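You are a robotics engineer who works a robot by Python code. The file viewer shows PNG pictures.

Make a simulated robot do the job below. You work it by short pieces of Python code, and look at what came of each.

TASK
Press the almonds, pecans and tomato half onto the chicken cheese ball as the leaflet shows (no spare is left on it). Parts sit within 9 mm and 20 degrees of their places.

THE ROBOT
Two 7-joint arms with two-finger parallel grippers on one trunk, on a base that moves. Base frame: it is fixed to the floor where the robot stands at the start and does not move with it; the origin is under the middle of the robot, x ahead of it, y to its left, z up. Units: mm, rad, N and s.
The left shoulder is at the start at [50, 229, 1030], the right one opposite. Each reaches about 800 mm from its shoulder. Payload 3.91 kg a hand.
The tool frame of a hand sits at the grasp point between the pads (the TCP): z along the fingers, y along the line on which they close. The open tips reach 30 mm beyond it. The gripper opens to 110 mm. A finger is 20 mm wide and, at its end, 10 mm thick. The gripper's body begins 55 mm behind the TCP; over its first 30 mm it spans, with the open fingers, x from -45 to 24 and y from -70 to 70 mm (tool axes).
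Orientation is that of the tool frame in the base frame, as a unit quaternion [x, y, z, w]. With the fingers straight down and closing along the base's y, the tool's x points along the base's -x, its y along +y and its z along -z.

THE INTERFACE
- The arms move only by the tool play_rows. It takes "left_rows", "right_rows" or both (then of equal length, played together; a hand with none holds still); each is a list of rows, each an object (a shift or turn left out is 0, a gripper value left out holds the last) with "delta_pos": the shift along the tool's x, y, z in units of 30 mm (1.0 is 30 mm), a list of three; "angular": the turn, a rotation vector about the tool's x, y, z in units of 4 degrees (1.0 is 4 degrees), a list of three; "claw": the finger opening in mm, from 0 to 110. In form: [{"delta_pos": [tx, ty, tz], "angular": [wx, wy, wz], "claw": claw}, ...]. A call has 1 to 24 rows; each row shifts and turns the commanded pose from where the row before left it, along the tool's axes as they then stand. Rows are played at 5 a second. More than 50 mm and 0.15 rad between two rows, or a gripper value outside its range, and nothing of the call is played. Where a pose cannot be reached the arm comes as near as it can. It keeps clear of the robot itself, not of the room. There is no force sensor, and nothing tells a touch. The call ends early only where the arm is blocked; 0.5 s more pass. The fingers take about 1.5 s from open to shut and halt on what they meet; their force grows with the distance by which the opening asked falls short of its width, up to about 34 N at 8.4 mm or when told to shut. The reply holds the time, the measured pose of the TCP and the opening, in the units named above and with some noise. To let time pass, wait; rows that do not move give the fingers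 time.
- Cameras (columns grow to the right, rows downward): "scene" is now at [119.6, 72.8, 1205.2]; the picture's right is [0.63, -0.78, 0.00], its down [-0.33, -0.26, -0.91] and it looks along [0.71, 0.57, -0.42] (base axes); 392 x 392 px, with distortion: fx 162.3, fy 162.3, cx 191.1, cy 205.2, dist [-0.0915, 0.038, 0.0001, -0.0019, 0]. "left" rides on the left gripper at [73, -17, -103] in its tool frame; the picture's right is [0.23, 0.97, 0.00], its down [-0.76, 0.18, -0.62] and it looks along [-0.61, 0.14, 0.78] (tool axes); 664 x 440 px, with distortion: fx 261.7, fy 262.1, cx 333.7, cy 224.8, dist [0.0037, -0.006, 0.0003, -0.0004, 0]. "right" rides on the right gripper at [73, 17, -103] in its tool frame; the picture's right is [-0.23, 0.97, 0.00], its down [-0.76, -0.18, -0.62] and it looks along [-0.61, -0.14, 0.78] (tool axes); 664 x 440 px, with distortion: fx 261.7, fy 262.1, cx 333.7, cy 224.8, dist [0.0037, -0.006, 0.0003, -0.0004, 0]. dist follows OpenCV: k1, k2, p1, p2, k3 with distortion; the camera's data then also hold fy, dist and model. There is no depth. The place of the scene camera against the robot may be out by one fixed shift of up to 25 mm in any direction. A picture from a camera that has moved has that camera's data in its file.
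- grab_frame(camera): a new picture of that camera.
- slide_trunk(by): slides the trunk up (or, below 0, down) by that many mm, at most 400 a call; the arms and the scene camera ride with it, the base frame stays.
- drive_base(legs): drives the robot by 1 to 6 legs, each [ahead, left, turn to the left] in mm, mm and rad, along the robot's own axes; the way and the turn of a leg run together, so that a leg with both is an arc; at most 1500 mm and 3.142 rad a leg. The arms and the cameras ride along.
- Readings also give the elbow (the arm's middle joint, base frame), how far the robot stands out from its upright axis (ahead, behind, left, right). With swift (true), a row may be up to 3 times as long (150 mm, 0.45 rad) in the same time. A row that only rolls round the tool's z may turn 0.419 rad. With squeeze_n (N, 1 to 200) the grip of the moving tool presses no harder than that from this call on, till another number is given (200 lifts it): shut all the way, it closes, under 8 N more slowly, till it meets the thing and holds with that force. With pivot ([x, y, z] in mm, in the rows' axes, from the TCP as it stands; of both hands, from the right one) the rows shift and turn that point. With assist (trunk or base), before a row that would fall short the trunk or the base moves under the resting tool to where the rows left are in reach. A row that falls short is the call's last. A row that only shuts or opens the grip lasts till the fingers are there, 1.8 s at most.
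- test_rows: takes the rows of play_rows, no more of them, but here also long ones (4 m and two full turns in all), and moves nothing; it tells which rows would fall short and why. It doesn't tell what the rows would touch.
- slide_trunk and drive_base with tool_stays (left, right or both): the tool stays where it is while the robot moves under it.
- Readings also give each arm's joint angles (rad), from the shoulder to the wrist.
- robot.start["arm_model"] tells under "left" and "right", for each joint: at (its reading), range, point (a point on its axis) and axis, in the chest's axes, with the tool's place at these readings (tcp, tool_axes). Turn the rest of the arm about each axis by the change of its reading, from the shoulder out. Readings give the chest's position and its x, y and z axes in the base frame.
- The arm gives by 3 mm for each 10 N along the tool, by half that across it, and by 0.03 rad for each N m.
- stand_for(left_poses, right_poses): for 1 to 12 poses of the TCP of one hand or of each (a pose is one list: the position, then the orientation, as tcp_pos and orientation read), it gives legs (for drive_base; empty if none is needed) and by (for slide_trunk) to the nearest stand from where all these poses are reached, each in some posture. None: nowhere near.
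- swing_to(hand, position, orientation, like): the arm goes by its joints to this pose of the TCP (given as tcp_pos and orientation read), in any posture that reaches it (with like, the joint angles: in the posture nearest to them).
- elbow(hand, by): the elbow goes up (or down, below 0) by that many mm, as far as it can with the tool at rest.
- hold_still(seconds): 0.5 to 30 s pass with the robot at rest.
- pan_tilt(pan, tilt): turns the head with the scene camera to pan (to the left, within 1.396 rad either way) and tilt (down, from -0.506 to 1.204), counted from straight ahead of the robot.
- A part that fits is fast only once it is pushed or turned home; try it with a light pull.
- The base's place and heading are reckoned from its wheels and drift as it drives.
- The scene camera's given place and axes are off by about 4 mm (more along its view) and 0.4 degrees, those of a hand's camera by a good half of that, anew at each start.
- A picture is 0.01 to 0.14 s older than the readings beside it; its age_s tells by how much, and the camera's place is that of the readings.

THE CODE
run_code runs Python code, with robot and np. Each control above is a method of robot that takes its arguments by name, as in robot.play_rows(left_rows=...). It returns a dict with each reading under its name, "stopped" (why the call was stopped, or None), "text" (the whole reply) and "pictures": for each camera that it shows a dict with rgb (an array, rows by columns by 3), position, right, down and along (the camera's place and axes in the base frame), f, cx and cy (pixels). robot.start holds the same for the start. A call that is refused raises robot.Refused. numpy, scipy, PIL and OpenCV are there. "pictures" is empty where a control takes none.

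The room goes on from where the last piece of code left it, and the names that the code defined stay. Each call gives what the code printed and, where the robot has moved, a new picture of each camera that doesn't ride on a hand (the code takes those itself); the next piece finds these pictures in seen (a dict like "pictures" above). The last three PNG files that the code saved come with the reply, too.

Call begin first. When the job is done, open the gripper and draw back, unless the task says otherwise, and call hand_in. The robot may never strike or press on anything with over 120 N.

Request:
begin()

```text
The code runs in /workdir/runs/start0.
time_s: 0.0
left_tcp_pos: [332.2, 353.4, 1120.7]
left_orientation: [-0.001, 1.0, 0.0, 0.001]
left_opening: 109.9
left_joint angles: [0.0, 2.222, 0.483, 1.775, 2.33, -1.812, 0.468]
left_elbow: [70.8, 468.8, 1226.5]
right_tcp_pos: [450.0, 8.6, 1105.5]
right_orientation: [0.0, 1.0, 0.001, 0.0]
right_opening: 110.0
right_joint angles: [1.993, 0.079, -1.293, 1.143, -1.285, 2.011, -1.953]
right_elbow: [331.9, -233.0, 1165.1]
trunk travel left (down, up): [-250.0, 253.0]
robot x, y, heading: [-1.1, -1.1, 0.002]
stands out: [494.0, 295.0, 543.0, 303.0]
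chest position: [-0.1, 0.8, 1030.2]
chest axes: [[1.0, 0.0, 0.0], [0.0, 1.0, 0.0], [0.0, 0.0, 1.0]]
head pan, tilt: [0.679, 0.433]
at 0 s; pictures: scene
```

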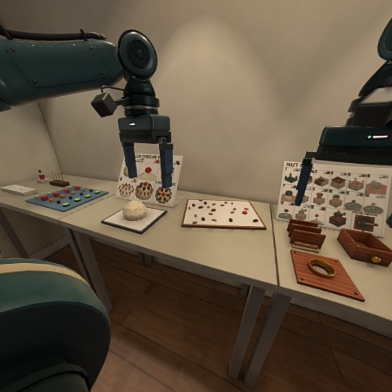

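```python
from PIL import Image
import json
print(robot.start.keys())
print(robot.start['text'])
print(robot.start['arm_model'])
for c in ['left','right','scene']:
    r=robot.grab_frame(camera=c)
    p=r['pictures'][c]
    print({k:v for k,v in p.items() if k!='rgb'})
    im=Image.fromarray(p['rgb'])
    im=im.resize((im.width*2,im.height*2),Image.LANCZOS) if c!='scene' else im.resize((im.width*3,im.height*3),Image.LANCZOS)
    im.save(c+'.png')
```

```text
dict_keys(['stopped', 'text', 'time_s', 'left_tcp_pos', 'left_orientation', 'left_opening', 'left_joint angles', 'left_elbow', 'right_tcp_pos', 'right_orientation', 'right_opening', 'right_joint angles', 'right_elbow', 'trunk travel left (down, up)', 'robot x, y, heading', 'stands out', 'chest position', 'chest axes', 'head pan, tilt', 'pictures', 'arm_model'])
time_s: 0.0
left_tcp_pos: [332.2, 353.4, 1120.7]
left_orientation: [-0.001, 1.0, 0.0, 0.001]
left_opening: 109.9
left_joint angles: [0.0, 2.222, 0.483, 1.775, 2.33, -1.812, 0.468]
left_elbow: [70.8, 468.8, 1226.5]
right_tcp_pos: [450.0, 8.6, 1105.5]
right_orientation: [0.0, 1.0, 0.001, 0.0]
right_opening: 110.0
right_joint angles: [1.993, 0.079, -1.293, 1.143, -1.285, 2.011, -1.953]
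right_elbow: [331.9, -233.0, 1165.1]
trunk travel left (down, up): [-250.0, 253.0]
robot x, y, heading: [-1.1, -1.1, 0.002]
stands out: [494.0, 295.0, 543.0, 303.0]
chest position: [-0.1, 0.8, 1030.2]
chest axes: [[1.0, 0.0, 0.0], [0.0, 1.0, 0.0], [0.0, 0.0, 1.0]]
head pan, tilt: [0.679, 0.433]
{'left': {'at': [0.00017, 2.22198, 0.48328, 1.77517, 2.33001, -1.81183, 0.4681], 'range': [[-1.15192, 2.96706], [-0.40143, 2.56563], [-2.56563, 2.56563], [0.03491, 2.51327], [-2.86234, 2.86234], [-2.00713, 2.00713], [-3.00197, 3.00197]], 'point': [[50.0, 164.6, 0.0], [50.0, 229.0, 0.0], [50.0, 303.0, 56.4], [67.7, 469.9, 195.3], [154.5, 442.4, 231.6], [331.4, 353.2, 280.4], [331.4, 353.2, 225.4]], 'axis': [[0.0, -1.0, 0.0], [1.0, 0.0, 0.0001], [0.0001, -0.7954, -0.6061], [0.4648, 0.5367, -0.7042], [-0.867, 0.4372, -0.239], [-0.4503, -0.8929, -0.0001], [-0.0003, 0.0, 1.0]], 'slides': [False, False, False, False, False, False, False], 'tcp': [331.4, 353.2, 90.4], 'tool_axes': [[-1.0, -0.001, -0.0003], [-0.001, 1.0, 0.0], [0.0003, 0.0, -1.0]]}, 'right': {'at': [1.99352, 0.07802, -1.29311, 1.14249, -1.28439, 2.00992, -1.95285], 'range': [[-1.15192, 2.96706], [-0.40143, 2.56563], [-2.56563, 2.56563], [0.03491, 2.51327], [-2.86234, 2.86234], [-2.00713, 2.00713], [-3.00197, 3.00197]], 'point': [[50.0, -164.6, 0.0], [50.0, -229.0, 0.0], [134.6, -236.2, 38.0], [331.0, -234.0, 132.4], [380.3, -162.8, 178.3], [449.1, 8.6, 265.1], [449.1, 8.6, 210.1]], 'axis': [[0.0, -1.0, 0.0], [0.4102, 0.0, -0.912], [0.9092, -0.0779, 0.409], [-0.414, -0.2733, 0.8683], [0.3375, 0.8398, 0.4253], [-0.9279, 0.3729, 0.0002], [-0.0002, 0.0002, -1.0]], 'slides': [False, False, False, False, False, False, False], 'tcp': [449.1, 8.6, 75.1], 'tool_axes': [[-1.0, 0.0001, 0.0002], [0.0001, 1.0, 0.0002], [-0.0002, 0.0002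, -1.0]]}}
{'position': array([ 258.8,  335.7, 1223.7]), 'right': array([-2.274e-01,  9.738e-01, -8.000e-04]), 'down': array([0.7608, 0.1781, 0.6241]), 'along': array([ 0.6079,  0.1413, -0.7814]), 'f': 261.7, 'cx': 333.7, 'cy': 224.8, 'fy': 262.1, 'dist': array([ 0.0037, -0.006 ,  0.0003, -0.0004,  0.    ]), 'model': 'radial', 'age_s': 0.028}
{'position': array([ 376. ,   25.3, 1208.8]), 'right': array([ 2.276e-01,  9.737e-01, -1.000e-04]), 'down': array([ 0.7618, -0.178 ,  0.6229]), 'along': array([ 0.6066, -0.1418, -0.7823]), 'f': 261.7, 'cx': 333.7, 'cy': 224.8, 'fy': 262.1, 'dist': array([ 0.0037, -0.006 ,  0.0003, -0.0004,  0.    ]), 'model': 'radial', 'age_s': 0.033}
{'position': array([ 119.6,   72.8, 1205.2]), 'right': array([ 0.6277, -0.7785,  0.    ]), 'down': array([-0.3271, -0.2637, -0.9074]), 'along': array([ 0.7064,  0.5696, -0.4202]), 'f': 162.3, 'cx': 191.1, 'cy': 205.2, 'fy': 162.3, 'dist': array([-0.0915,  0.038 ,  0.0001, -0.0019,  0.    ]), 'model': 'radial', 'age_s': 0.033}
at 0 s; pictures: left.png, right.png, scene.png
```

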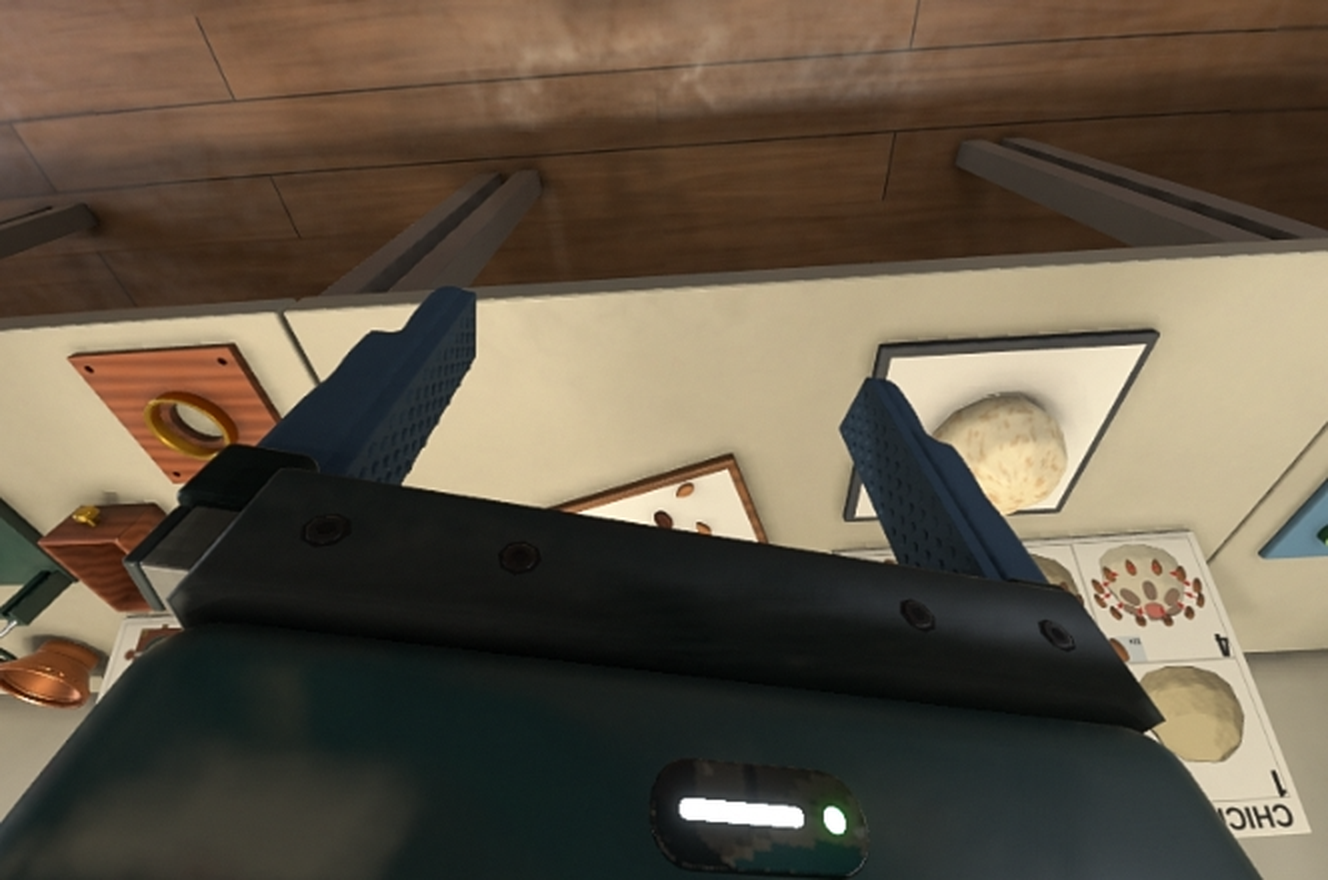

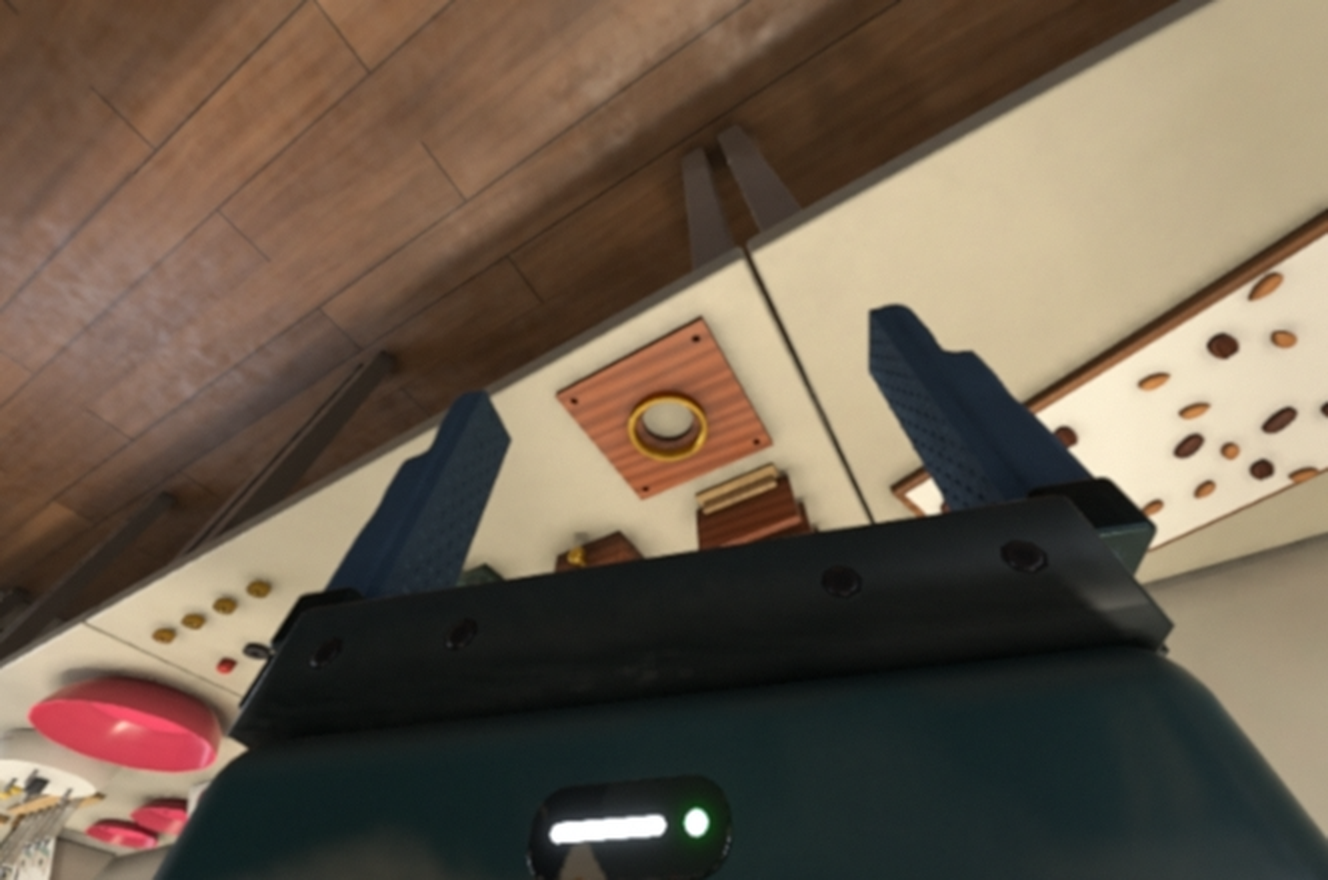

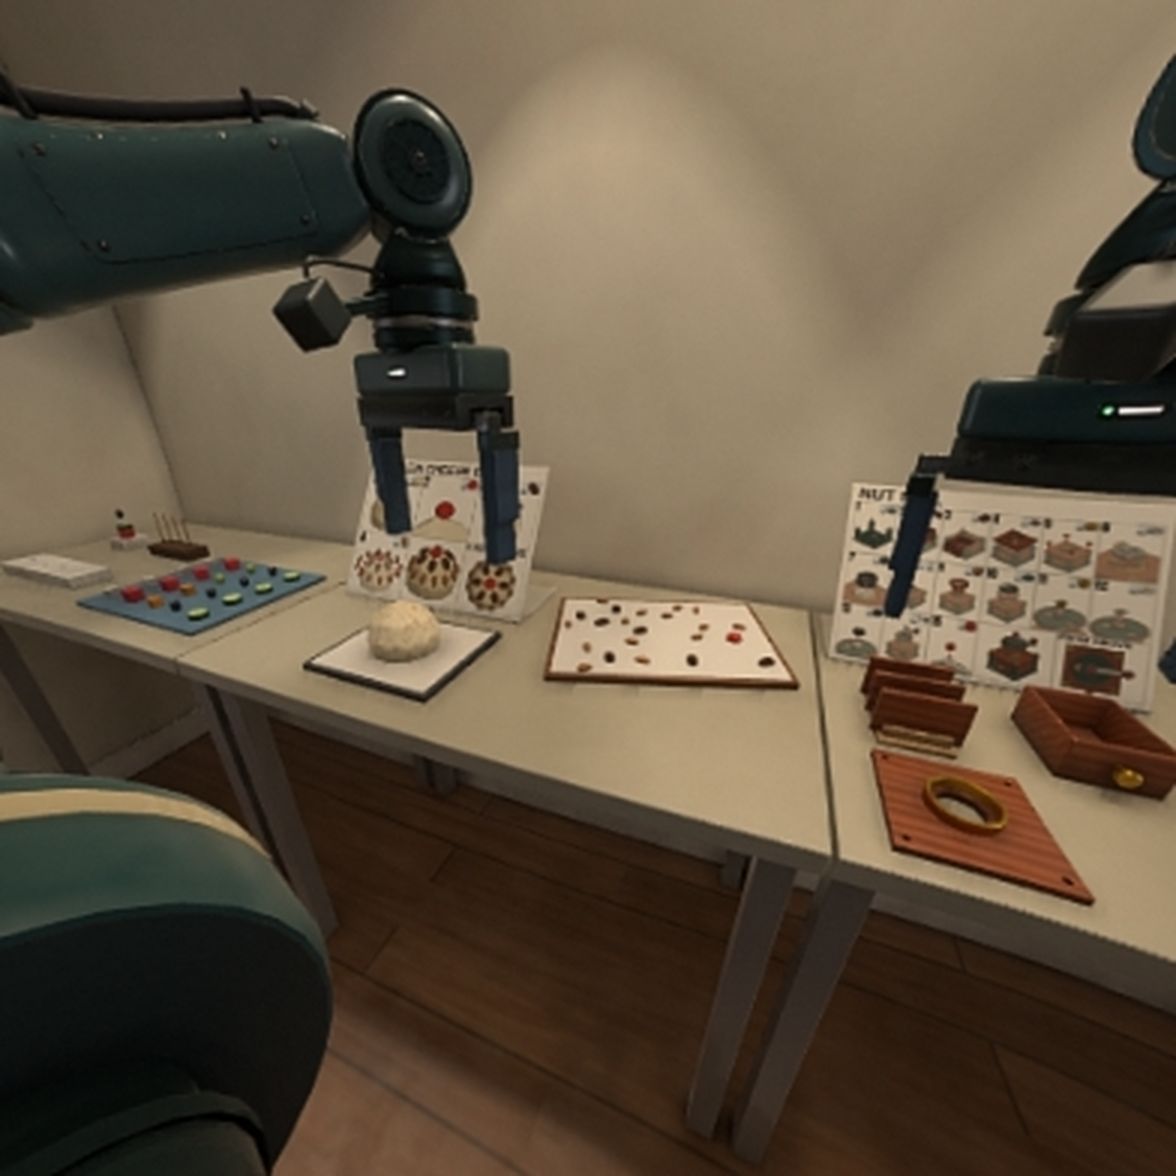

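```python
import cv2, time, pickle
from scipy.spatial.transform import Rotation as Rot
np.set_printoptions(precision=3,suppress=True,linewidth=160)
def Kof(p): return np.array([[p['f'],0,p['cx']],[0,p.get('fy',p['f']),p['cy']],[0,0,1.]])
def Rof(p):
    R=np.array([p['right'],p['down'],p['along']],float).T
    u,s,vt=np.linalg.svd(R); return u@vt
def ray(p,uv):
    n=cv2.undistortPointsIter(np.array(uv,float).reshape(-1,1,2),Kof(p),np.array(p['dist'],float),None,None,(cv2.TERM_CRITERIA_COUNT|cv2.TERM_CRITERIA_EPS,50,1e-9)).reshape(-1,2)
    d=np.c_[n,np.ones(len(n))]@Rof(p).T
    d/=np.linalg.norm(d,axis=1,keepdims=True)
    return d[0] if np.ndim(uv)==1 else d
def onz(p,uv,z):
    d=ray(p,uv); o=np.array(p['position'],float)
    t=(z-o[2])/d[...,2]
    return o+d*t[...,None] if d.ndim>1 else o+d*t
def proj(p,X):
    X=np.array(X,float); Xc=(X.reshape(-1,3)-p['position'])@Rof(p)
    uv,_=cv2.projectPoints(Xc,np.zeros(3),np.zeros(3),Kof(p),np.array(p['dist'],float))
    uv=uv.reshape(-1,2)
    return uv[0] if X.ndim==1 else uv
def tri(obs):
    A=np.zeros((3,3));b=np.zeros(3)
    for p,uv in obs:
        d=ray(p,uv);M=np.eye(3)-np.outer(d,d);A+=M;b+=M@p['position']
    X=np.linalg.solve(A,b)
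    return X,[np.round(proj(p,X)-np.array(uv),1) for p,uv in obs]
def grab(c): return robot.grab_frame(camera=c)['pictures'][c]
L0=grab('left');R0=grab('right');S0=grab('scene')
print(tri([(L0,(142.5,155)),(R0,(372.5,125)),(S0,(278,286))]))
print(tri([(L0,(366,228)),(S0,(181.5,226))]))
print('ball',tri([(L0,(500,227)),(S0,(134.5,210.5))]))
print('board',tri([(L0,(579,166)),(S0,(101.5,222))]),tri([(L0,(439,172)),(S0,(141.5,232))]))
print('leaflet',tri([(L0,(655,416)),(S0,(126,152))]),tri([(L0,(596,266)),(S0,(115,197))]))
```

```text
(array([514.415,  62.125, 805.03 ]), [array([-0.1,  1.6]), array([ 5.9, -1.6]), array([3. , 2.5])])
(array([546.533, 466.229, 842.431]), [array([ 0.7, -1. ]), array([ 0.4, -0.3])])
ball (array([463.233, 671.987, 881.751]), [array([ 1.3, -1. ]), array([ 0.6, -0.1])])
board (array([347.118, 761.135, 840.734]), [array([ 3.8, -1.9]), array([ 1.2, -0. ])]) (array([402.139, 537.905, 857.251]), [array([ 1.8, -1.7]), array([ 0.9, -0.3])])
leaflet (array([ 573.683,  865.544, 1110.818]), [array([ 0.1, -0.1]), array([ 0., -0.])]) (array([517.389, 949.794, 860.371]), [array([ 4.1, -1.8]), array([ 1.4, -0.2])])
at 0 s; pictures: none, as the robot has not moved
```

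```python
def topview(p,z,x0,x1,y0,y1,s=1.0,grid=100):
    # up = +x, left = +y
    H=int((x1-x0)*s);W=int((y1-y0)*s)
    xs=x1-(np.arange(H)+.5)/s; ys=y1-(np.arange(W)+.5)/s
    X=np.stack([np.repeat(xs,W),np.tile(ys,H),np.full(H*W,z,float)],1)
    Xc=(X-p['position'])@Rof(p)
    n=Xc[:,:2]/Xc[:,2:]; r2=(n**2).sum(1); k=p['dist']
    f=1+k[0]*r2+k[1]*r2**2+k[4]*r2**3
    u=n[:,0]*f+2*k[2]*n[:,0]*n[:,1]+k[3]*(r2+2*n[:,0]**2)
    v=n[:,1]*f+k[2]*(r2+2*n[:,1]**2)+2*k[3]*n[:,0]*n[:,1]
    u=u*p['f']+p['cx'];v=v*p['fy']+p['cy']
    u[Xc[:,2]<=0]=-10
    im=cv2.remap(p['rgb'],u.reshape(H,W).astype('f4'),v.reshape(H,W).astype('f4'),cv2.INTER_CUBIC)
    if grid:
        for x in range(int(np.ceil(x0/grid)*grid),int(x1),grid):
            r=int((x1-x)*s);cv2.line(im,(0,r),(12,r),(0,0,255),1);cv2.putText(im,str(x),(14,r+4),0,.4,(0,0,255),1)
            for y in range(int(np.ceil(y0/grid)*grid),int(y1),grid):
                c=int((y1-y)*s);cv2.drawMarker(im,(c,r),(0,0,255),cv2.MARKER_CROSS,6,1)
        for y in range(int(np.ceil(y0/grid)*grid),int(y1),grid):
            c=int((y1-y)*s);cv2.putText(im,str(y),(c-10,12),0,.4,(0,0,255),1)
    return im
def save(im,name,s=1):
    im=Image.fromarray(im)
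    if s!=1: im=im.resize((int(im.width*s),int(im.height*s)),Image.LANCZOS)
    im.save(name)
save(topview(S0,835,100,1000,-200,1100),'a.png')
save(topview(L0,835,100,1000,-200,1100),'b.png')
```

```text
at 0 s; pictures: a.png, b.png
```

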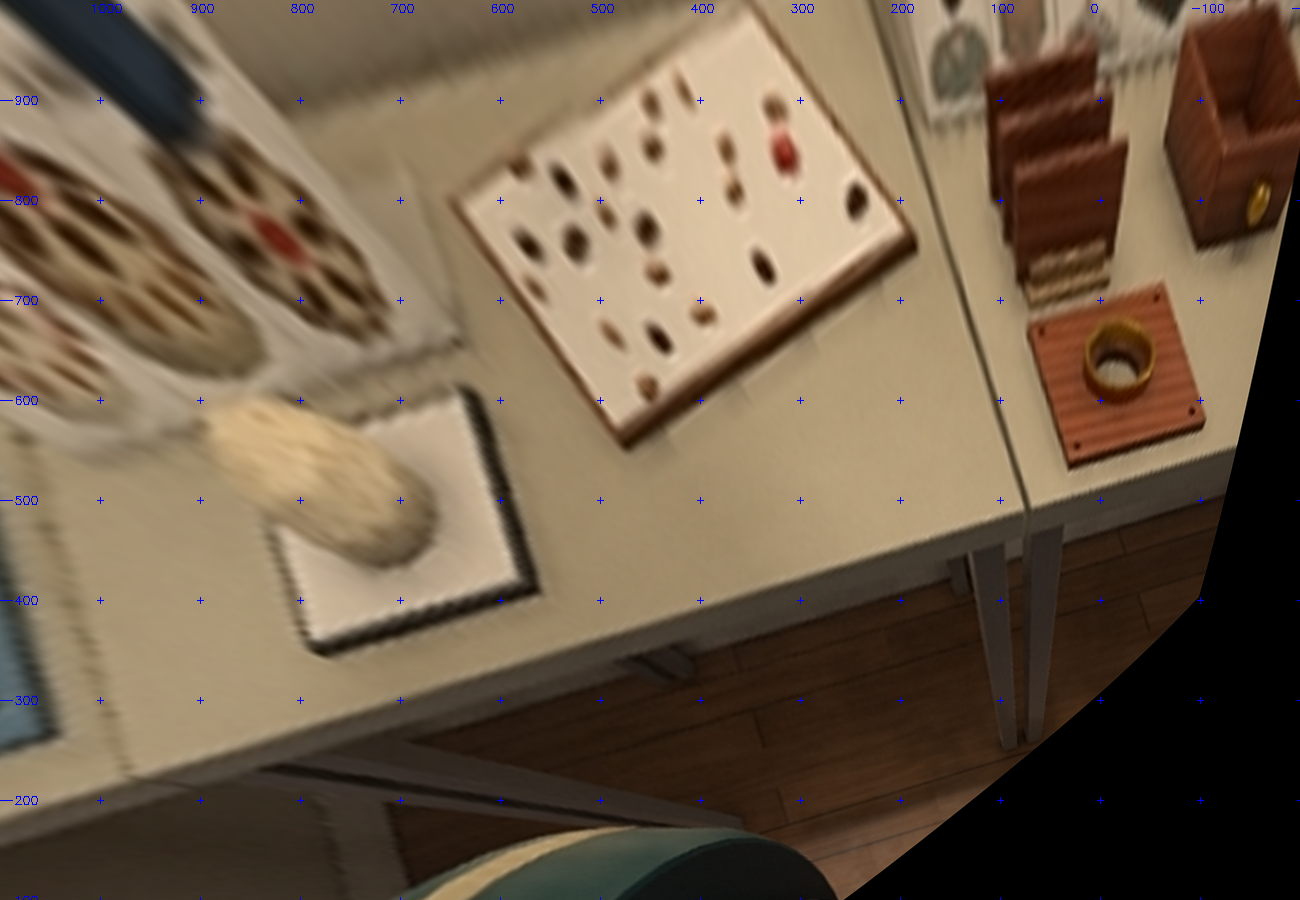

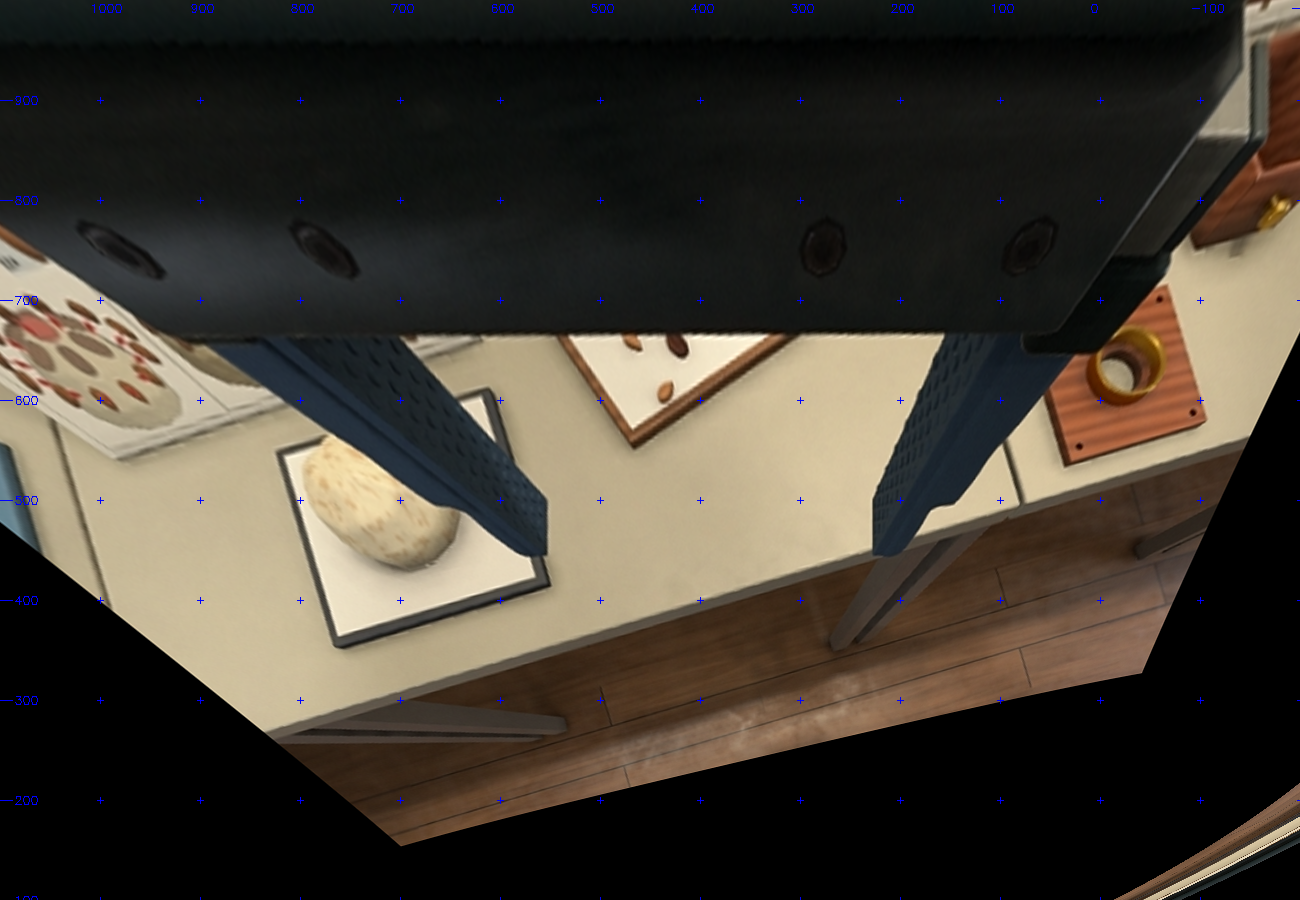

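```python
ST=dict(robot.start)
def upd(r):
    global ST
    for k,v in r.items():
        if k not in('pictures',): ST[k]=v
    if r.get('stopped'): print('STOPPED:',r['stopped'])
    return r
def pose(h): return np.array(ST[h+'_tcp_pos'],float),Rot.from_quat(ST[h+'_orientation']).as_matrix()
def rows_between(p0,R0,p1,R1,step=30,astep=0.1,claw=None,nmin=1):
    rv=Rot.from_matrix(R0.T@R1).as_rotvec()
    n=int(max(nmin,np.ceil(np.linalg.norm(p1-p0)/step),np.ceil(np.linalg.norm(rv)/astep)))
    rows=[];R=R0.copy();dR=Rot.from_rotvec(rv/n).as_matrix()
    for i in range(n):
        row={'delta_pos':(R.T@(p1-p0)/n/30).tolist(),'angular':(np.degrees(rv/n)/4).tolist()}
        if claw is not None: row['claw']=float(claw)
        rows.append(row);R=R@dR
    return rows
def play(h,rows,**kw):
    r=None
    for i in range(0,len(rows),24):
        r=upd(robot.play_rows(**{h+'_rows':rows[i:i+24]},**kw))
        if r.get('stopped'): break
    return r
def perr(h,p1,R1):
    p,R=pose(h); return np.round(p-p1,1),round(float(np.degrees(np.linalg.norm(Rot.from_matrix(R.T@R1).as_rotvec()))),2)
def move(h,p1,R1=None,step=30,astep=0.1,claw=None,verbose=True,**kw):
    p0,R0=pose(h); p1=np.array(p1,float)
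    if R1 is None: R1=R0
    r=play(h,rows_between(p0,R0,p1,R1,step,astep,claw),**kw)
    if verbose: print(h,'at',ST[h+'_tcp_pos'],'err',perr(h,p1,R1),'open',ST[h+'_opening'],'t',ST['time_s'])
    return r
def test(h,p1,R1):
    p0,R0=pose(h)
    rows=rows_between(p0,R0,np.array(p1,float),R1,step=100,astep=.3)
    return robot.test_rows(**{h+'_rows':rows})['text']
def Rzx(z,x):
    z=np.array(z,float);z/=np.linalg.norm(z);x=np.array(x,float);x=x-z*(x@z);x/=np.linalg.norm(x)
    return np.c_[x,np.cross(z,x),z]
def quat(R): return Rot.from_matrix(R).as_quat().tolist()
CAMP={'left':np.array([73,-17,-103.]),'right':np.array([73,17,-103.])}
TH=0.294
U=np.array([np.cos(TH),np.sin(TH),0]);V=np.array([-np.sin(TH),np.cos(TH),0]);Z=np.array([0,0,1.])
def T(u,v,z): return u*U+v*V+z*Z
def toT(X): X=np.array(X); return np.stack([X@U,X@V,X@Z],-1)
# pitched hand: fingers forward, pitched up from straight down by a
def Rp(a,yaw=0):
    f=Rot.from_rotvec([0,0,yaw]).apply(U)
    a=np.radians(a); return Rzx(f*np.sin(a)-Z*np.cos(a),-f*np.cos(a)-Z*np.sin(a))
print(Rp(0)); 
print(toT([[540,980,835],[660,640,835],[573,865,1110],[485,690,850]]))
for R,p in [(Rp(45),T(600,560,1040)),(Rp(50),T(600,560,1040))]:
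    print(test('left',p,R))
print(robot.stand_for(left_poses=[list(T(664,520,960))+quat(Rp(0)),list(T(960,200,860))+quat(Rp(0))])['text'])
```

```text
[[-0.957 -0.29   0.   ]
 [-0.29   0.957  0.   ]
 [ 0.     0.    -1.   ]]
[[ 800.817  781.468  835.   ]
 [ 817.142  421.282  835.   ]
 [ 799.076  661.839 1110.   ]
 [ 664.14   519.849  850.   ]]
every row is in reach
every row is in reach
legs: [[225.0, 225.0, 0.0], [0.0, 0.0, -0.524]]
by: 0.0
at 0 s; pictures: scene
```

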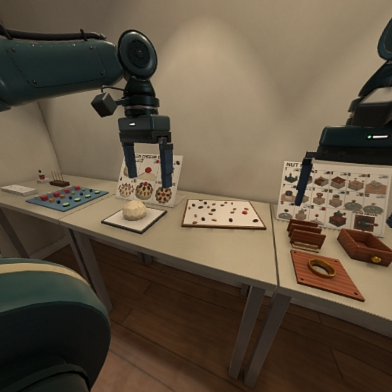

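```python
move('left',T(620,570,1050),Rp(52),step=40,astep=.12)
L1=grab('left')
save(L1['rgb'][::-1,::-1].copy(),'a.png',2)
```

```text
left at [427.5, 724.2, 1049.1] err (array([-0.7, -1. , -0.9]), 0.38) open 109.9 t 2.7
at 3 s; pictures: scene, a.png
```

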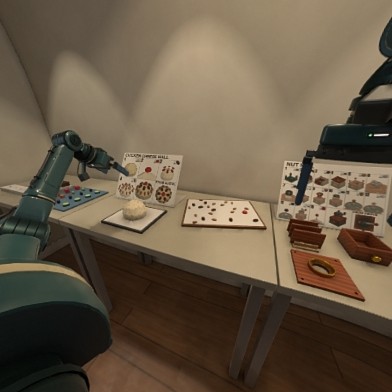

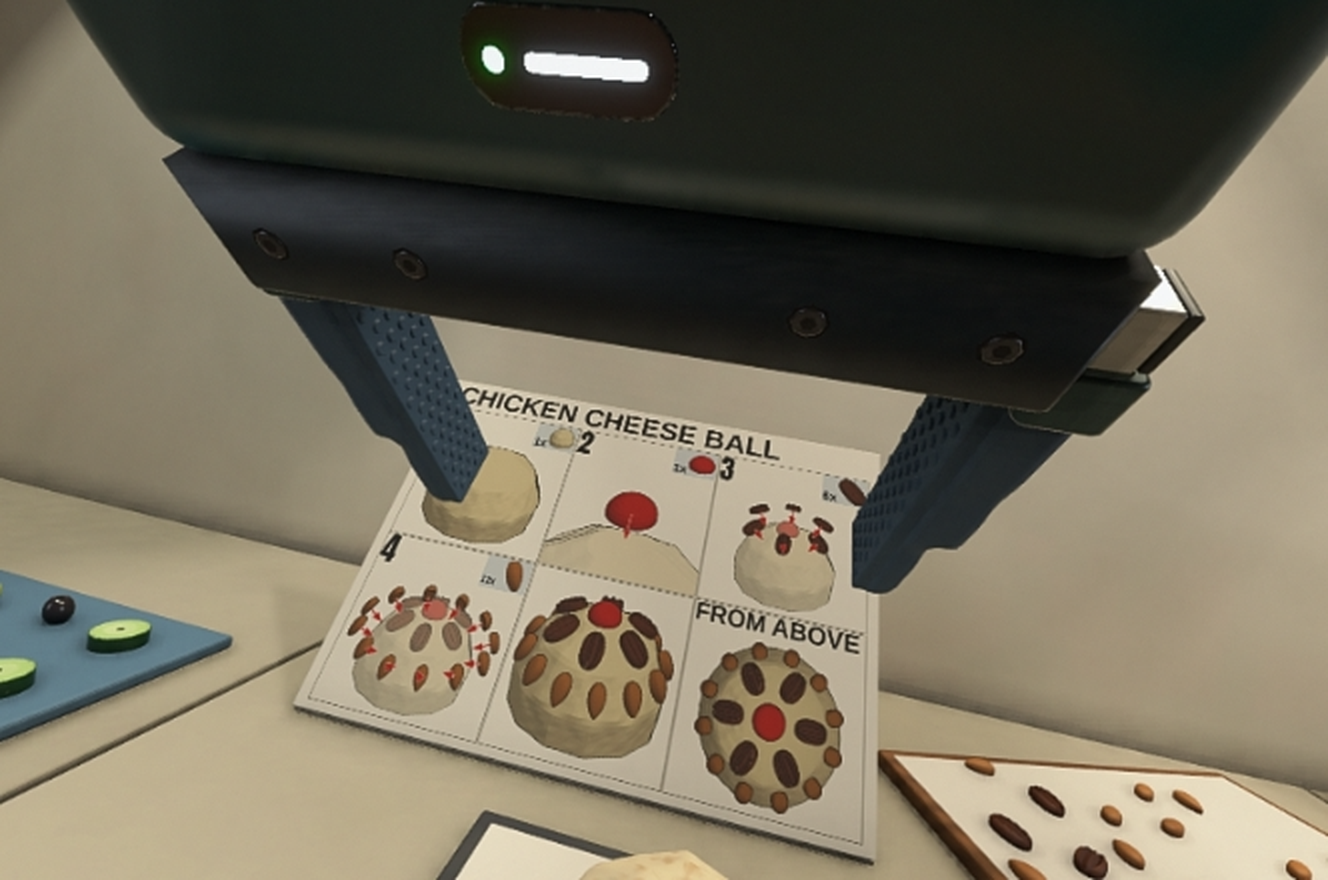

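```python
print(test('left',T(660,470,1040),Rp(42)))
move('left',T(660,470,1040),Rp(42),step=40,astep=.12)
L2=grab('left')
save(L2['rgb'][::-1,::-1].copy(),'a.png',2)
```

```text
every row is in reach
left at [496.3, 642.7, 1040.2] err (array([0.8, 1.6, 0.2]), 0.67) open 109.9 t 3.8
at 4 s; pictures: scene, a.png
```

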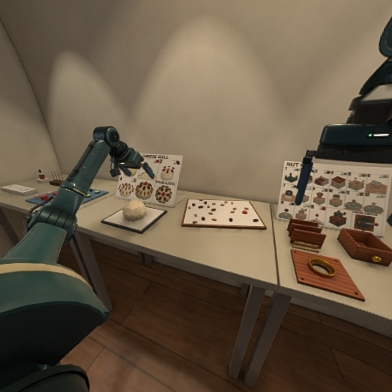

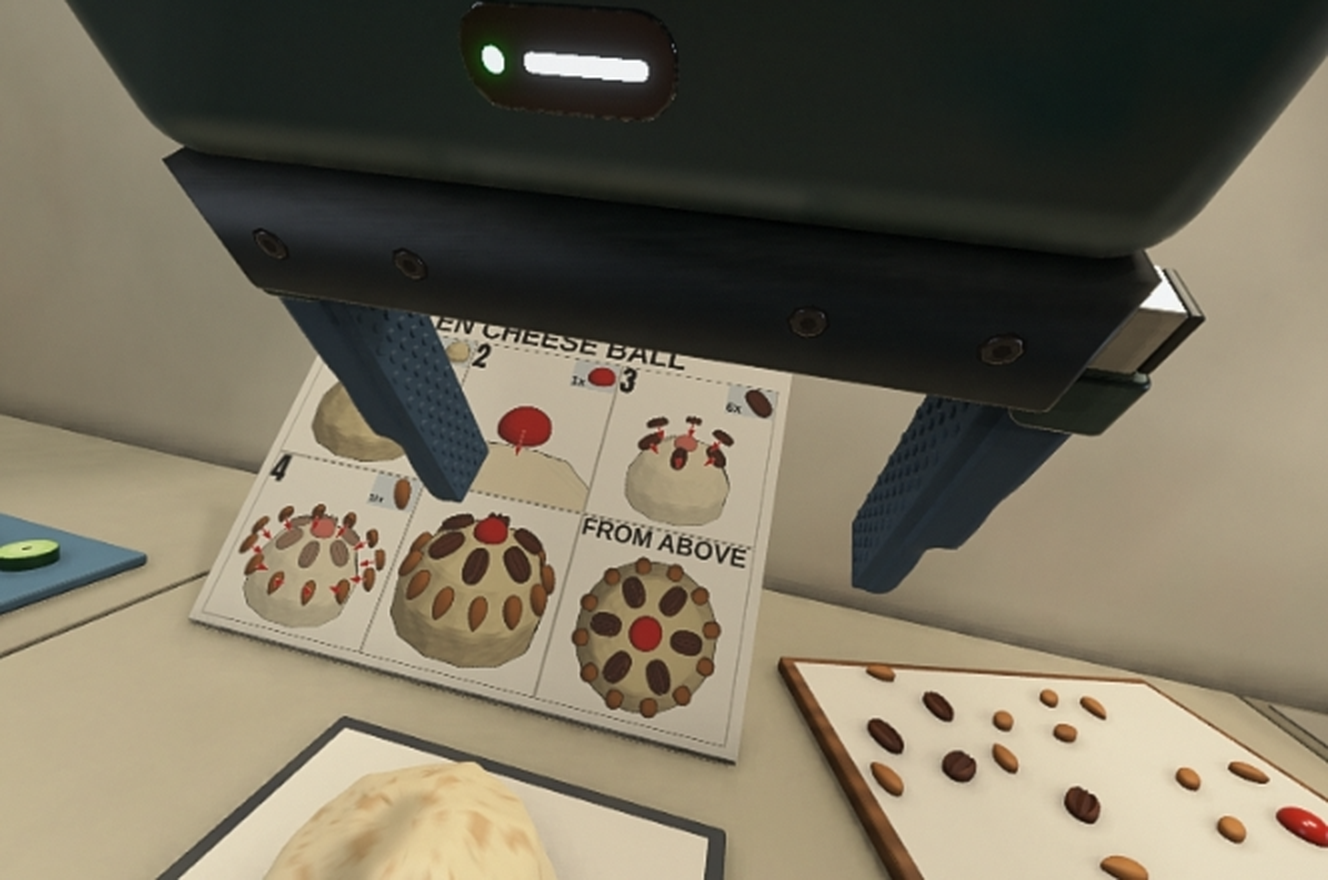

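```python
def fl(X,Y,s=2): return (663-((X+.5)/s-.5),439-((Y+.5)/s-.5))
pts={'leaf BR':((874,860),(736,762)),'leaf BL':((294,707),(190,618)),'tomato above':((768,722),(646,634)),'tomato2':((631,511),(524,426)),'icon3':((851,491),(758,403)),
'board FL':((487,812),(345,716)),'tray FL':((880,751),(780,658)),'tray FR':((1222,773),(1145,680)),'pec1':((1010,832),(885,735)),'pec2':((1046,800),(938,705)),'alm':((1187,802),(1093,707))}
for k,(a,b) in pts.items():
    X,e=tri([(L1,fl(*a)),(L2,fl(*b))]);print(k,toT(X),e)
AM=robot.start['arm_model']
def fk_chest(h,q,full=False):
    m=AM[h];R=np.eye(3);t=np.zeros(3);P=[];A=[]
    for i in range(7):
        a=np.array(m['axis'][i]);a=a/np.linalg.norm(a);c=np.array(m['point'][i])
        P.append(R@c+t);A.append(R@a)
        th=q[i]-m['at'][i];Kx=np.array([[0,-a[2],a[1]],[a[2],0,-a[0]],[-a[1],a[0],0]])
        Ri=np.eye(3)+np.sin(th)*Kx+(1-np.cos(th))*Kx@Kx
        t=R@(c-Ri@c)+t;R=R@Ri
    p=R@np.array(m['tcp'])+t;Rt=R@np.array(m['tool_axes']).T
    return (p,Rt,np.array(P),np.array(A)) if full else (p,Rt)
p,R=fk_chest('left',ST['left_joint angles'])
print(p+ST['chest position'],ST['left_tcp_pos'],R-pose('left')[1],ST['left_joint angles'],ST['stands out'])
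```

```text
leaf BR [857.113 412.077 798.584] [array([-0.1, -0.4]), array([0.1, 0.4])]
leaf BL [846.438 836.518 799.152] [array([-0.1,  0.4]), array([ 0.1, -0.4])]
tomato above [888.09  489.557 854.621] [array([-0. , -0.1]), array([0. , 0.1])]
tomato2 [948.864 627.808 976.25 ] [array([-0. ,  0.3]), array([ 0. , -0.3])]
icon3 [ 986.766  438.786 1026.845] [array([ 0. , -0.1]), array([-0. ,  0.1])]
board FL [794.367 656.198 807.655] [array([-0. ,  0.3]), array([ 0. , -0.2])]
tray FL [975.327 378.753 810.285] [array([0. , 0.1]), array([-0. , -0.1])]
tray FR [1107.645   -0.568  805.262] [array([-0., -0.]), array([0., 0.])]
pec1 [906.499 306.193 810.854] [array([0.1, 0.2]), array([-0. , -0.2])]
pec2 [963.188 250.579 810.235] [array([0. , 0.1]), array([-0. , -0.1])]
alm [1026.6     95.571  805.912] [array([0.1, 0.2]), array([-0.1, -0.2])]
[ 494.978  642.206 1039.36 ] [496.3, 642.7, 1040.2] [[-0.001  0.004  0.001]
 [ 0.002  0.001 -0.004]
 [ 0.    -0.002 -0.   ]] [1.047, 1.206, -0.19, 1.253, 1.002, -1.562, -0.007] [540.0, 295.0, 712.0, 302.0]
at 4 s; pictures: none, as the robot has not moved
```

```python
def warp(p,O,ex,ey,W,H,s,interp=cv2.INTER_CUBIC):
    # picture of the plane O + a*ex + b*ey (a to the right, b downward), s px per mm
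    w=int(W*s);h=int(H*s)
    a,b=np.meshgrid((np.arange(w)+.5)/s,(np.arange(h)+.5)/s)
    X=O+a.reshape(-1,1)*ex+b.reshape(-1,1)*ey
    Xc=(X-p['position'])@Rof(p)
    n=Xc[:,:2]/Xc[:,2:]; r2=(n**2).sum(1); k=p['dist']
    f=1+k[0]*r2+k[1]*r2**2+k[4]*r2**3
    u=n[:,0]*f+2*k[2]*n[:,0]*n[:,1]+k[3]*(r2+2*n[:,0]**2)
    v=n[:,1]*f+k[2]*(r2+2*n[:,1]**2)+2*k[3]*n[:,0]*n[:,1]
    u=u*p['f']+p['cx'];v=v*p['fy']+p['cy']
    u[(Xc[:,2]<=0)|(r2>4)]=-10
    return cv2.remap(p['rgb'],u.reshape(h,w).astype('f4'),v.reshape(h,w).astype('f4'),interp)
def topT(p,z,u0,u1,v0,v1,s=1.0,grid=100):
    im=warp(p,T(u1,v1,z),-V,-U,v1-v0,u1-u0,s)
    if grid:
        for x in range(int(np.ceil(u0/grid)*grid),int(u1),grid):
            r=int((u1-x)*s);cv2.putText(im,str(x),(2,r+4),0,.4,(0,0,255),1)
            for y in range(int(np.ceil(v0/grid)*grid),int(v1),grid):
                c=int((v1-y)*s);cv2.drawMarker(im,(c,r),(0,0,255),cv2.MARKER_CROSS,6,1)
        for y in range(int(np.ceil(v0/grid)*grid),int(v1),grid):
            c=int((v1-y)*s);cv2.putText(im,str(y),(c-10,12),0,.4,(0,0,255),1)
    return im
save(topT(S0,800,400,1300,-300,1000),'a.png')
save(topT(L0,800,400,1300,-300,1000),'b.png')
BR=T(857.1,412.1,798.6);BL=T(846.4,836.5,799.2);TP=T(986.8,438.8,1026.8)
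ex=(BR-BL)/np.linalg.norm(BR-BL);up=TP-BR;up-=ex*(up@ex);up/=np.linalg.norm(up)
print(toT(ex),toT(up))
save(warp(L1,BL-10*ex+330*up,ex,-up,445,340,3),'c.png')
```

```text
[ 0.025 -1.    -0.001] [0.496 0.011 0.868]
at 4 s; pictures: a.png, b.png, c.png
```

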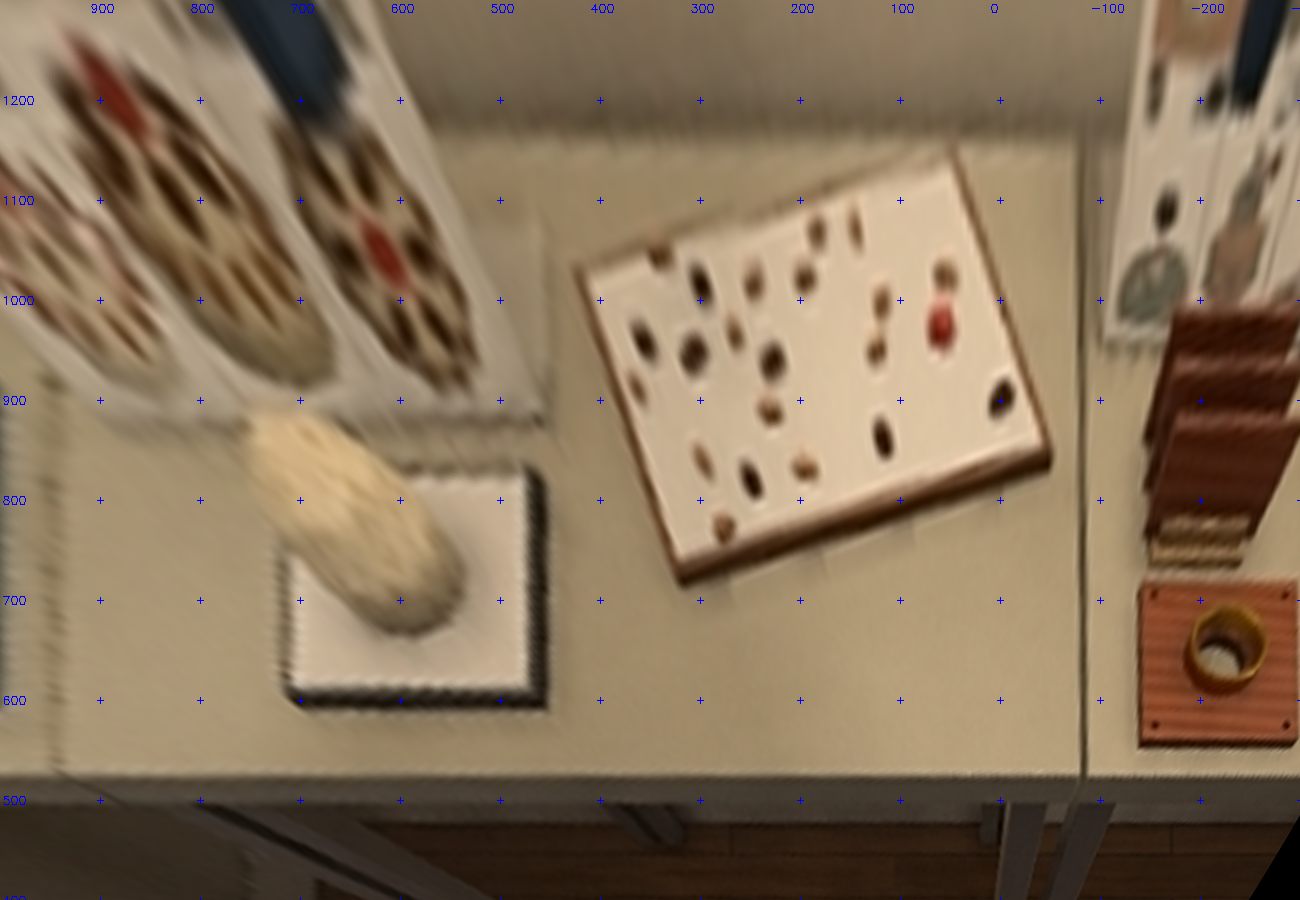

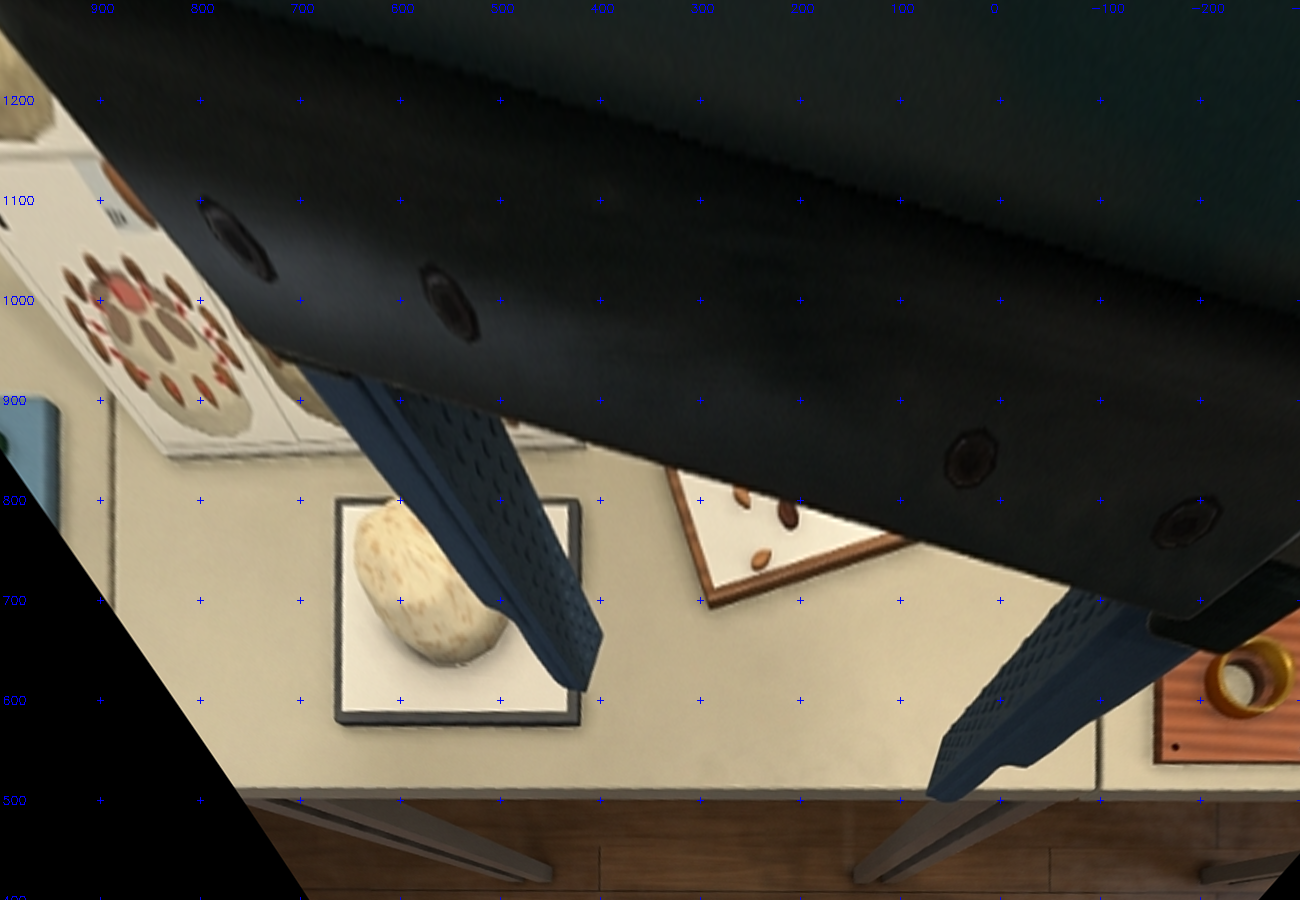

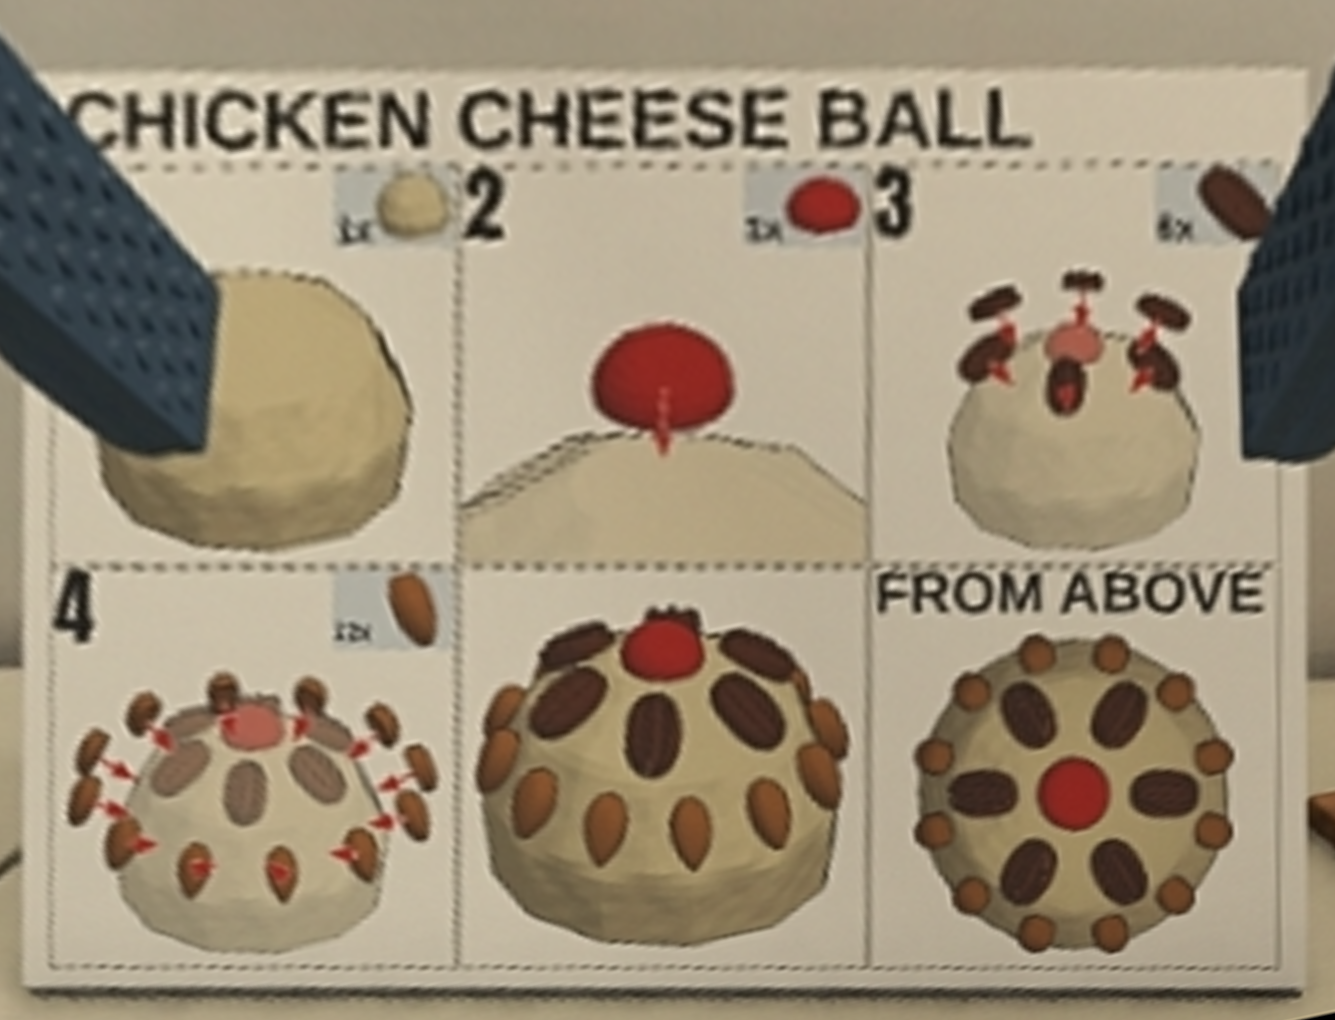

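```python
r=upd(robot.pan_tilt(pan=0,tilt=1.2))
S1=grab('scene'); save(S1['rgb'],'a.png',2.5)
print(test('right',[400,0,1105],Rp(-45,-TH)))
```

```text
right hand would fall short: row 3 (row 3: joint 6 at its end (1 is at the shoulder); short by 16.0 mm and 0.262 rad; the last pose is in reach with the trunk moved by 100.0 mm; with assist the robot looks for a place from which the rows are in reach)
at 5 s; pictures: scene, a.png
```

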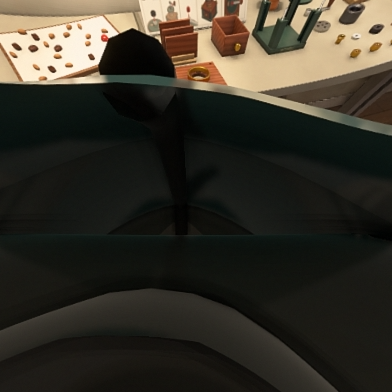

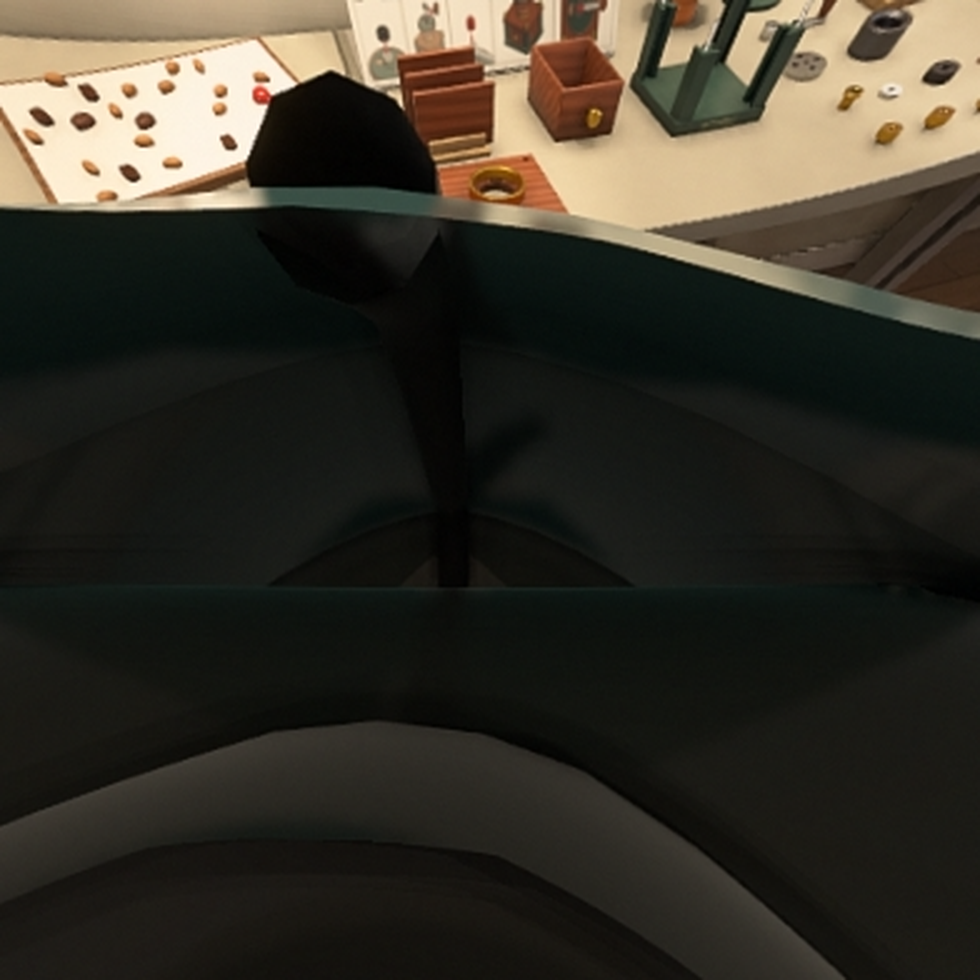

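```python
upd(robot.pan_tilt(pan=0.68,tilt=0.45))
p,R=pose('right')
for yaw in (1.5,-1.5,2.2,-2.2):
    R1=Rot.from_rotvec([0,0,yaw]).as_matrix()@R
    print(yaw,test('right',p,R1))
```

```text
1.5 right hand would fall short: row 4, 5 (row 4: joint 6, 7 at its end (1 is at the shoulder); short by 1.0 mm and 0.14 rad; another posture of the arm reaches the last pose; with assist the robot looks for a place from which the rows are in reach)
-1.5 every row is in reach
2.2 right hand would fall short: row 5, 6, 7, 8 (row 5: joint 6, 7 at its end (1 is at the shoulder); short by 2.0 mm and 0.314 rad; another posture of the arm reaches the last pose; with assist the robot looks for a place from which the rows are in reach)
-2.2 every row is in reach
at 7 s; pictures: scene
```

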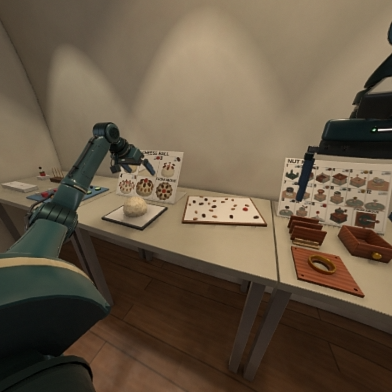

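```python
p,R=pose('right')
move('right',p,Rot.from_rotvec([0,0,-2.2]).as_matrix()@R,astep=.14)
R1=grab('right'); save(R1['rgb'],'a.png',2); print(R1['position'],R1['along'],R1['right'])
```

```text
right at [449.5, 8.3, 1105.1] err (array([-0.5, -0.3, -0.4]), 0.26) open 110.0 t 10.4
[ 506.    58.8 1206.7] [-0.473 -0.408 -0.78 ] [ 0.65  -0.759  0.003]
at 10 s; pictures: scene, a.png
```

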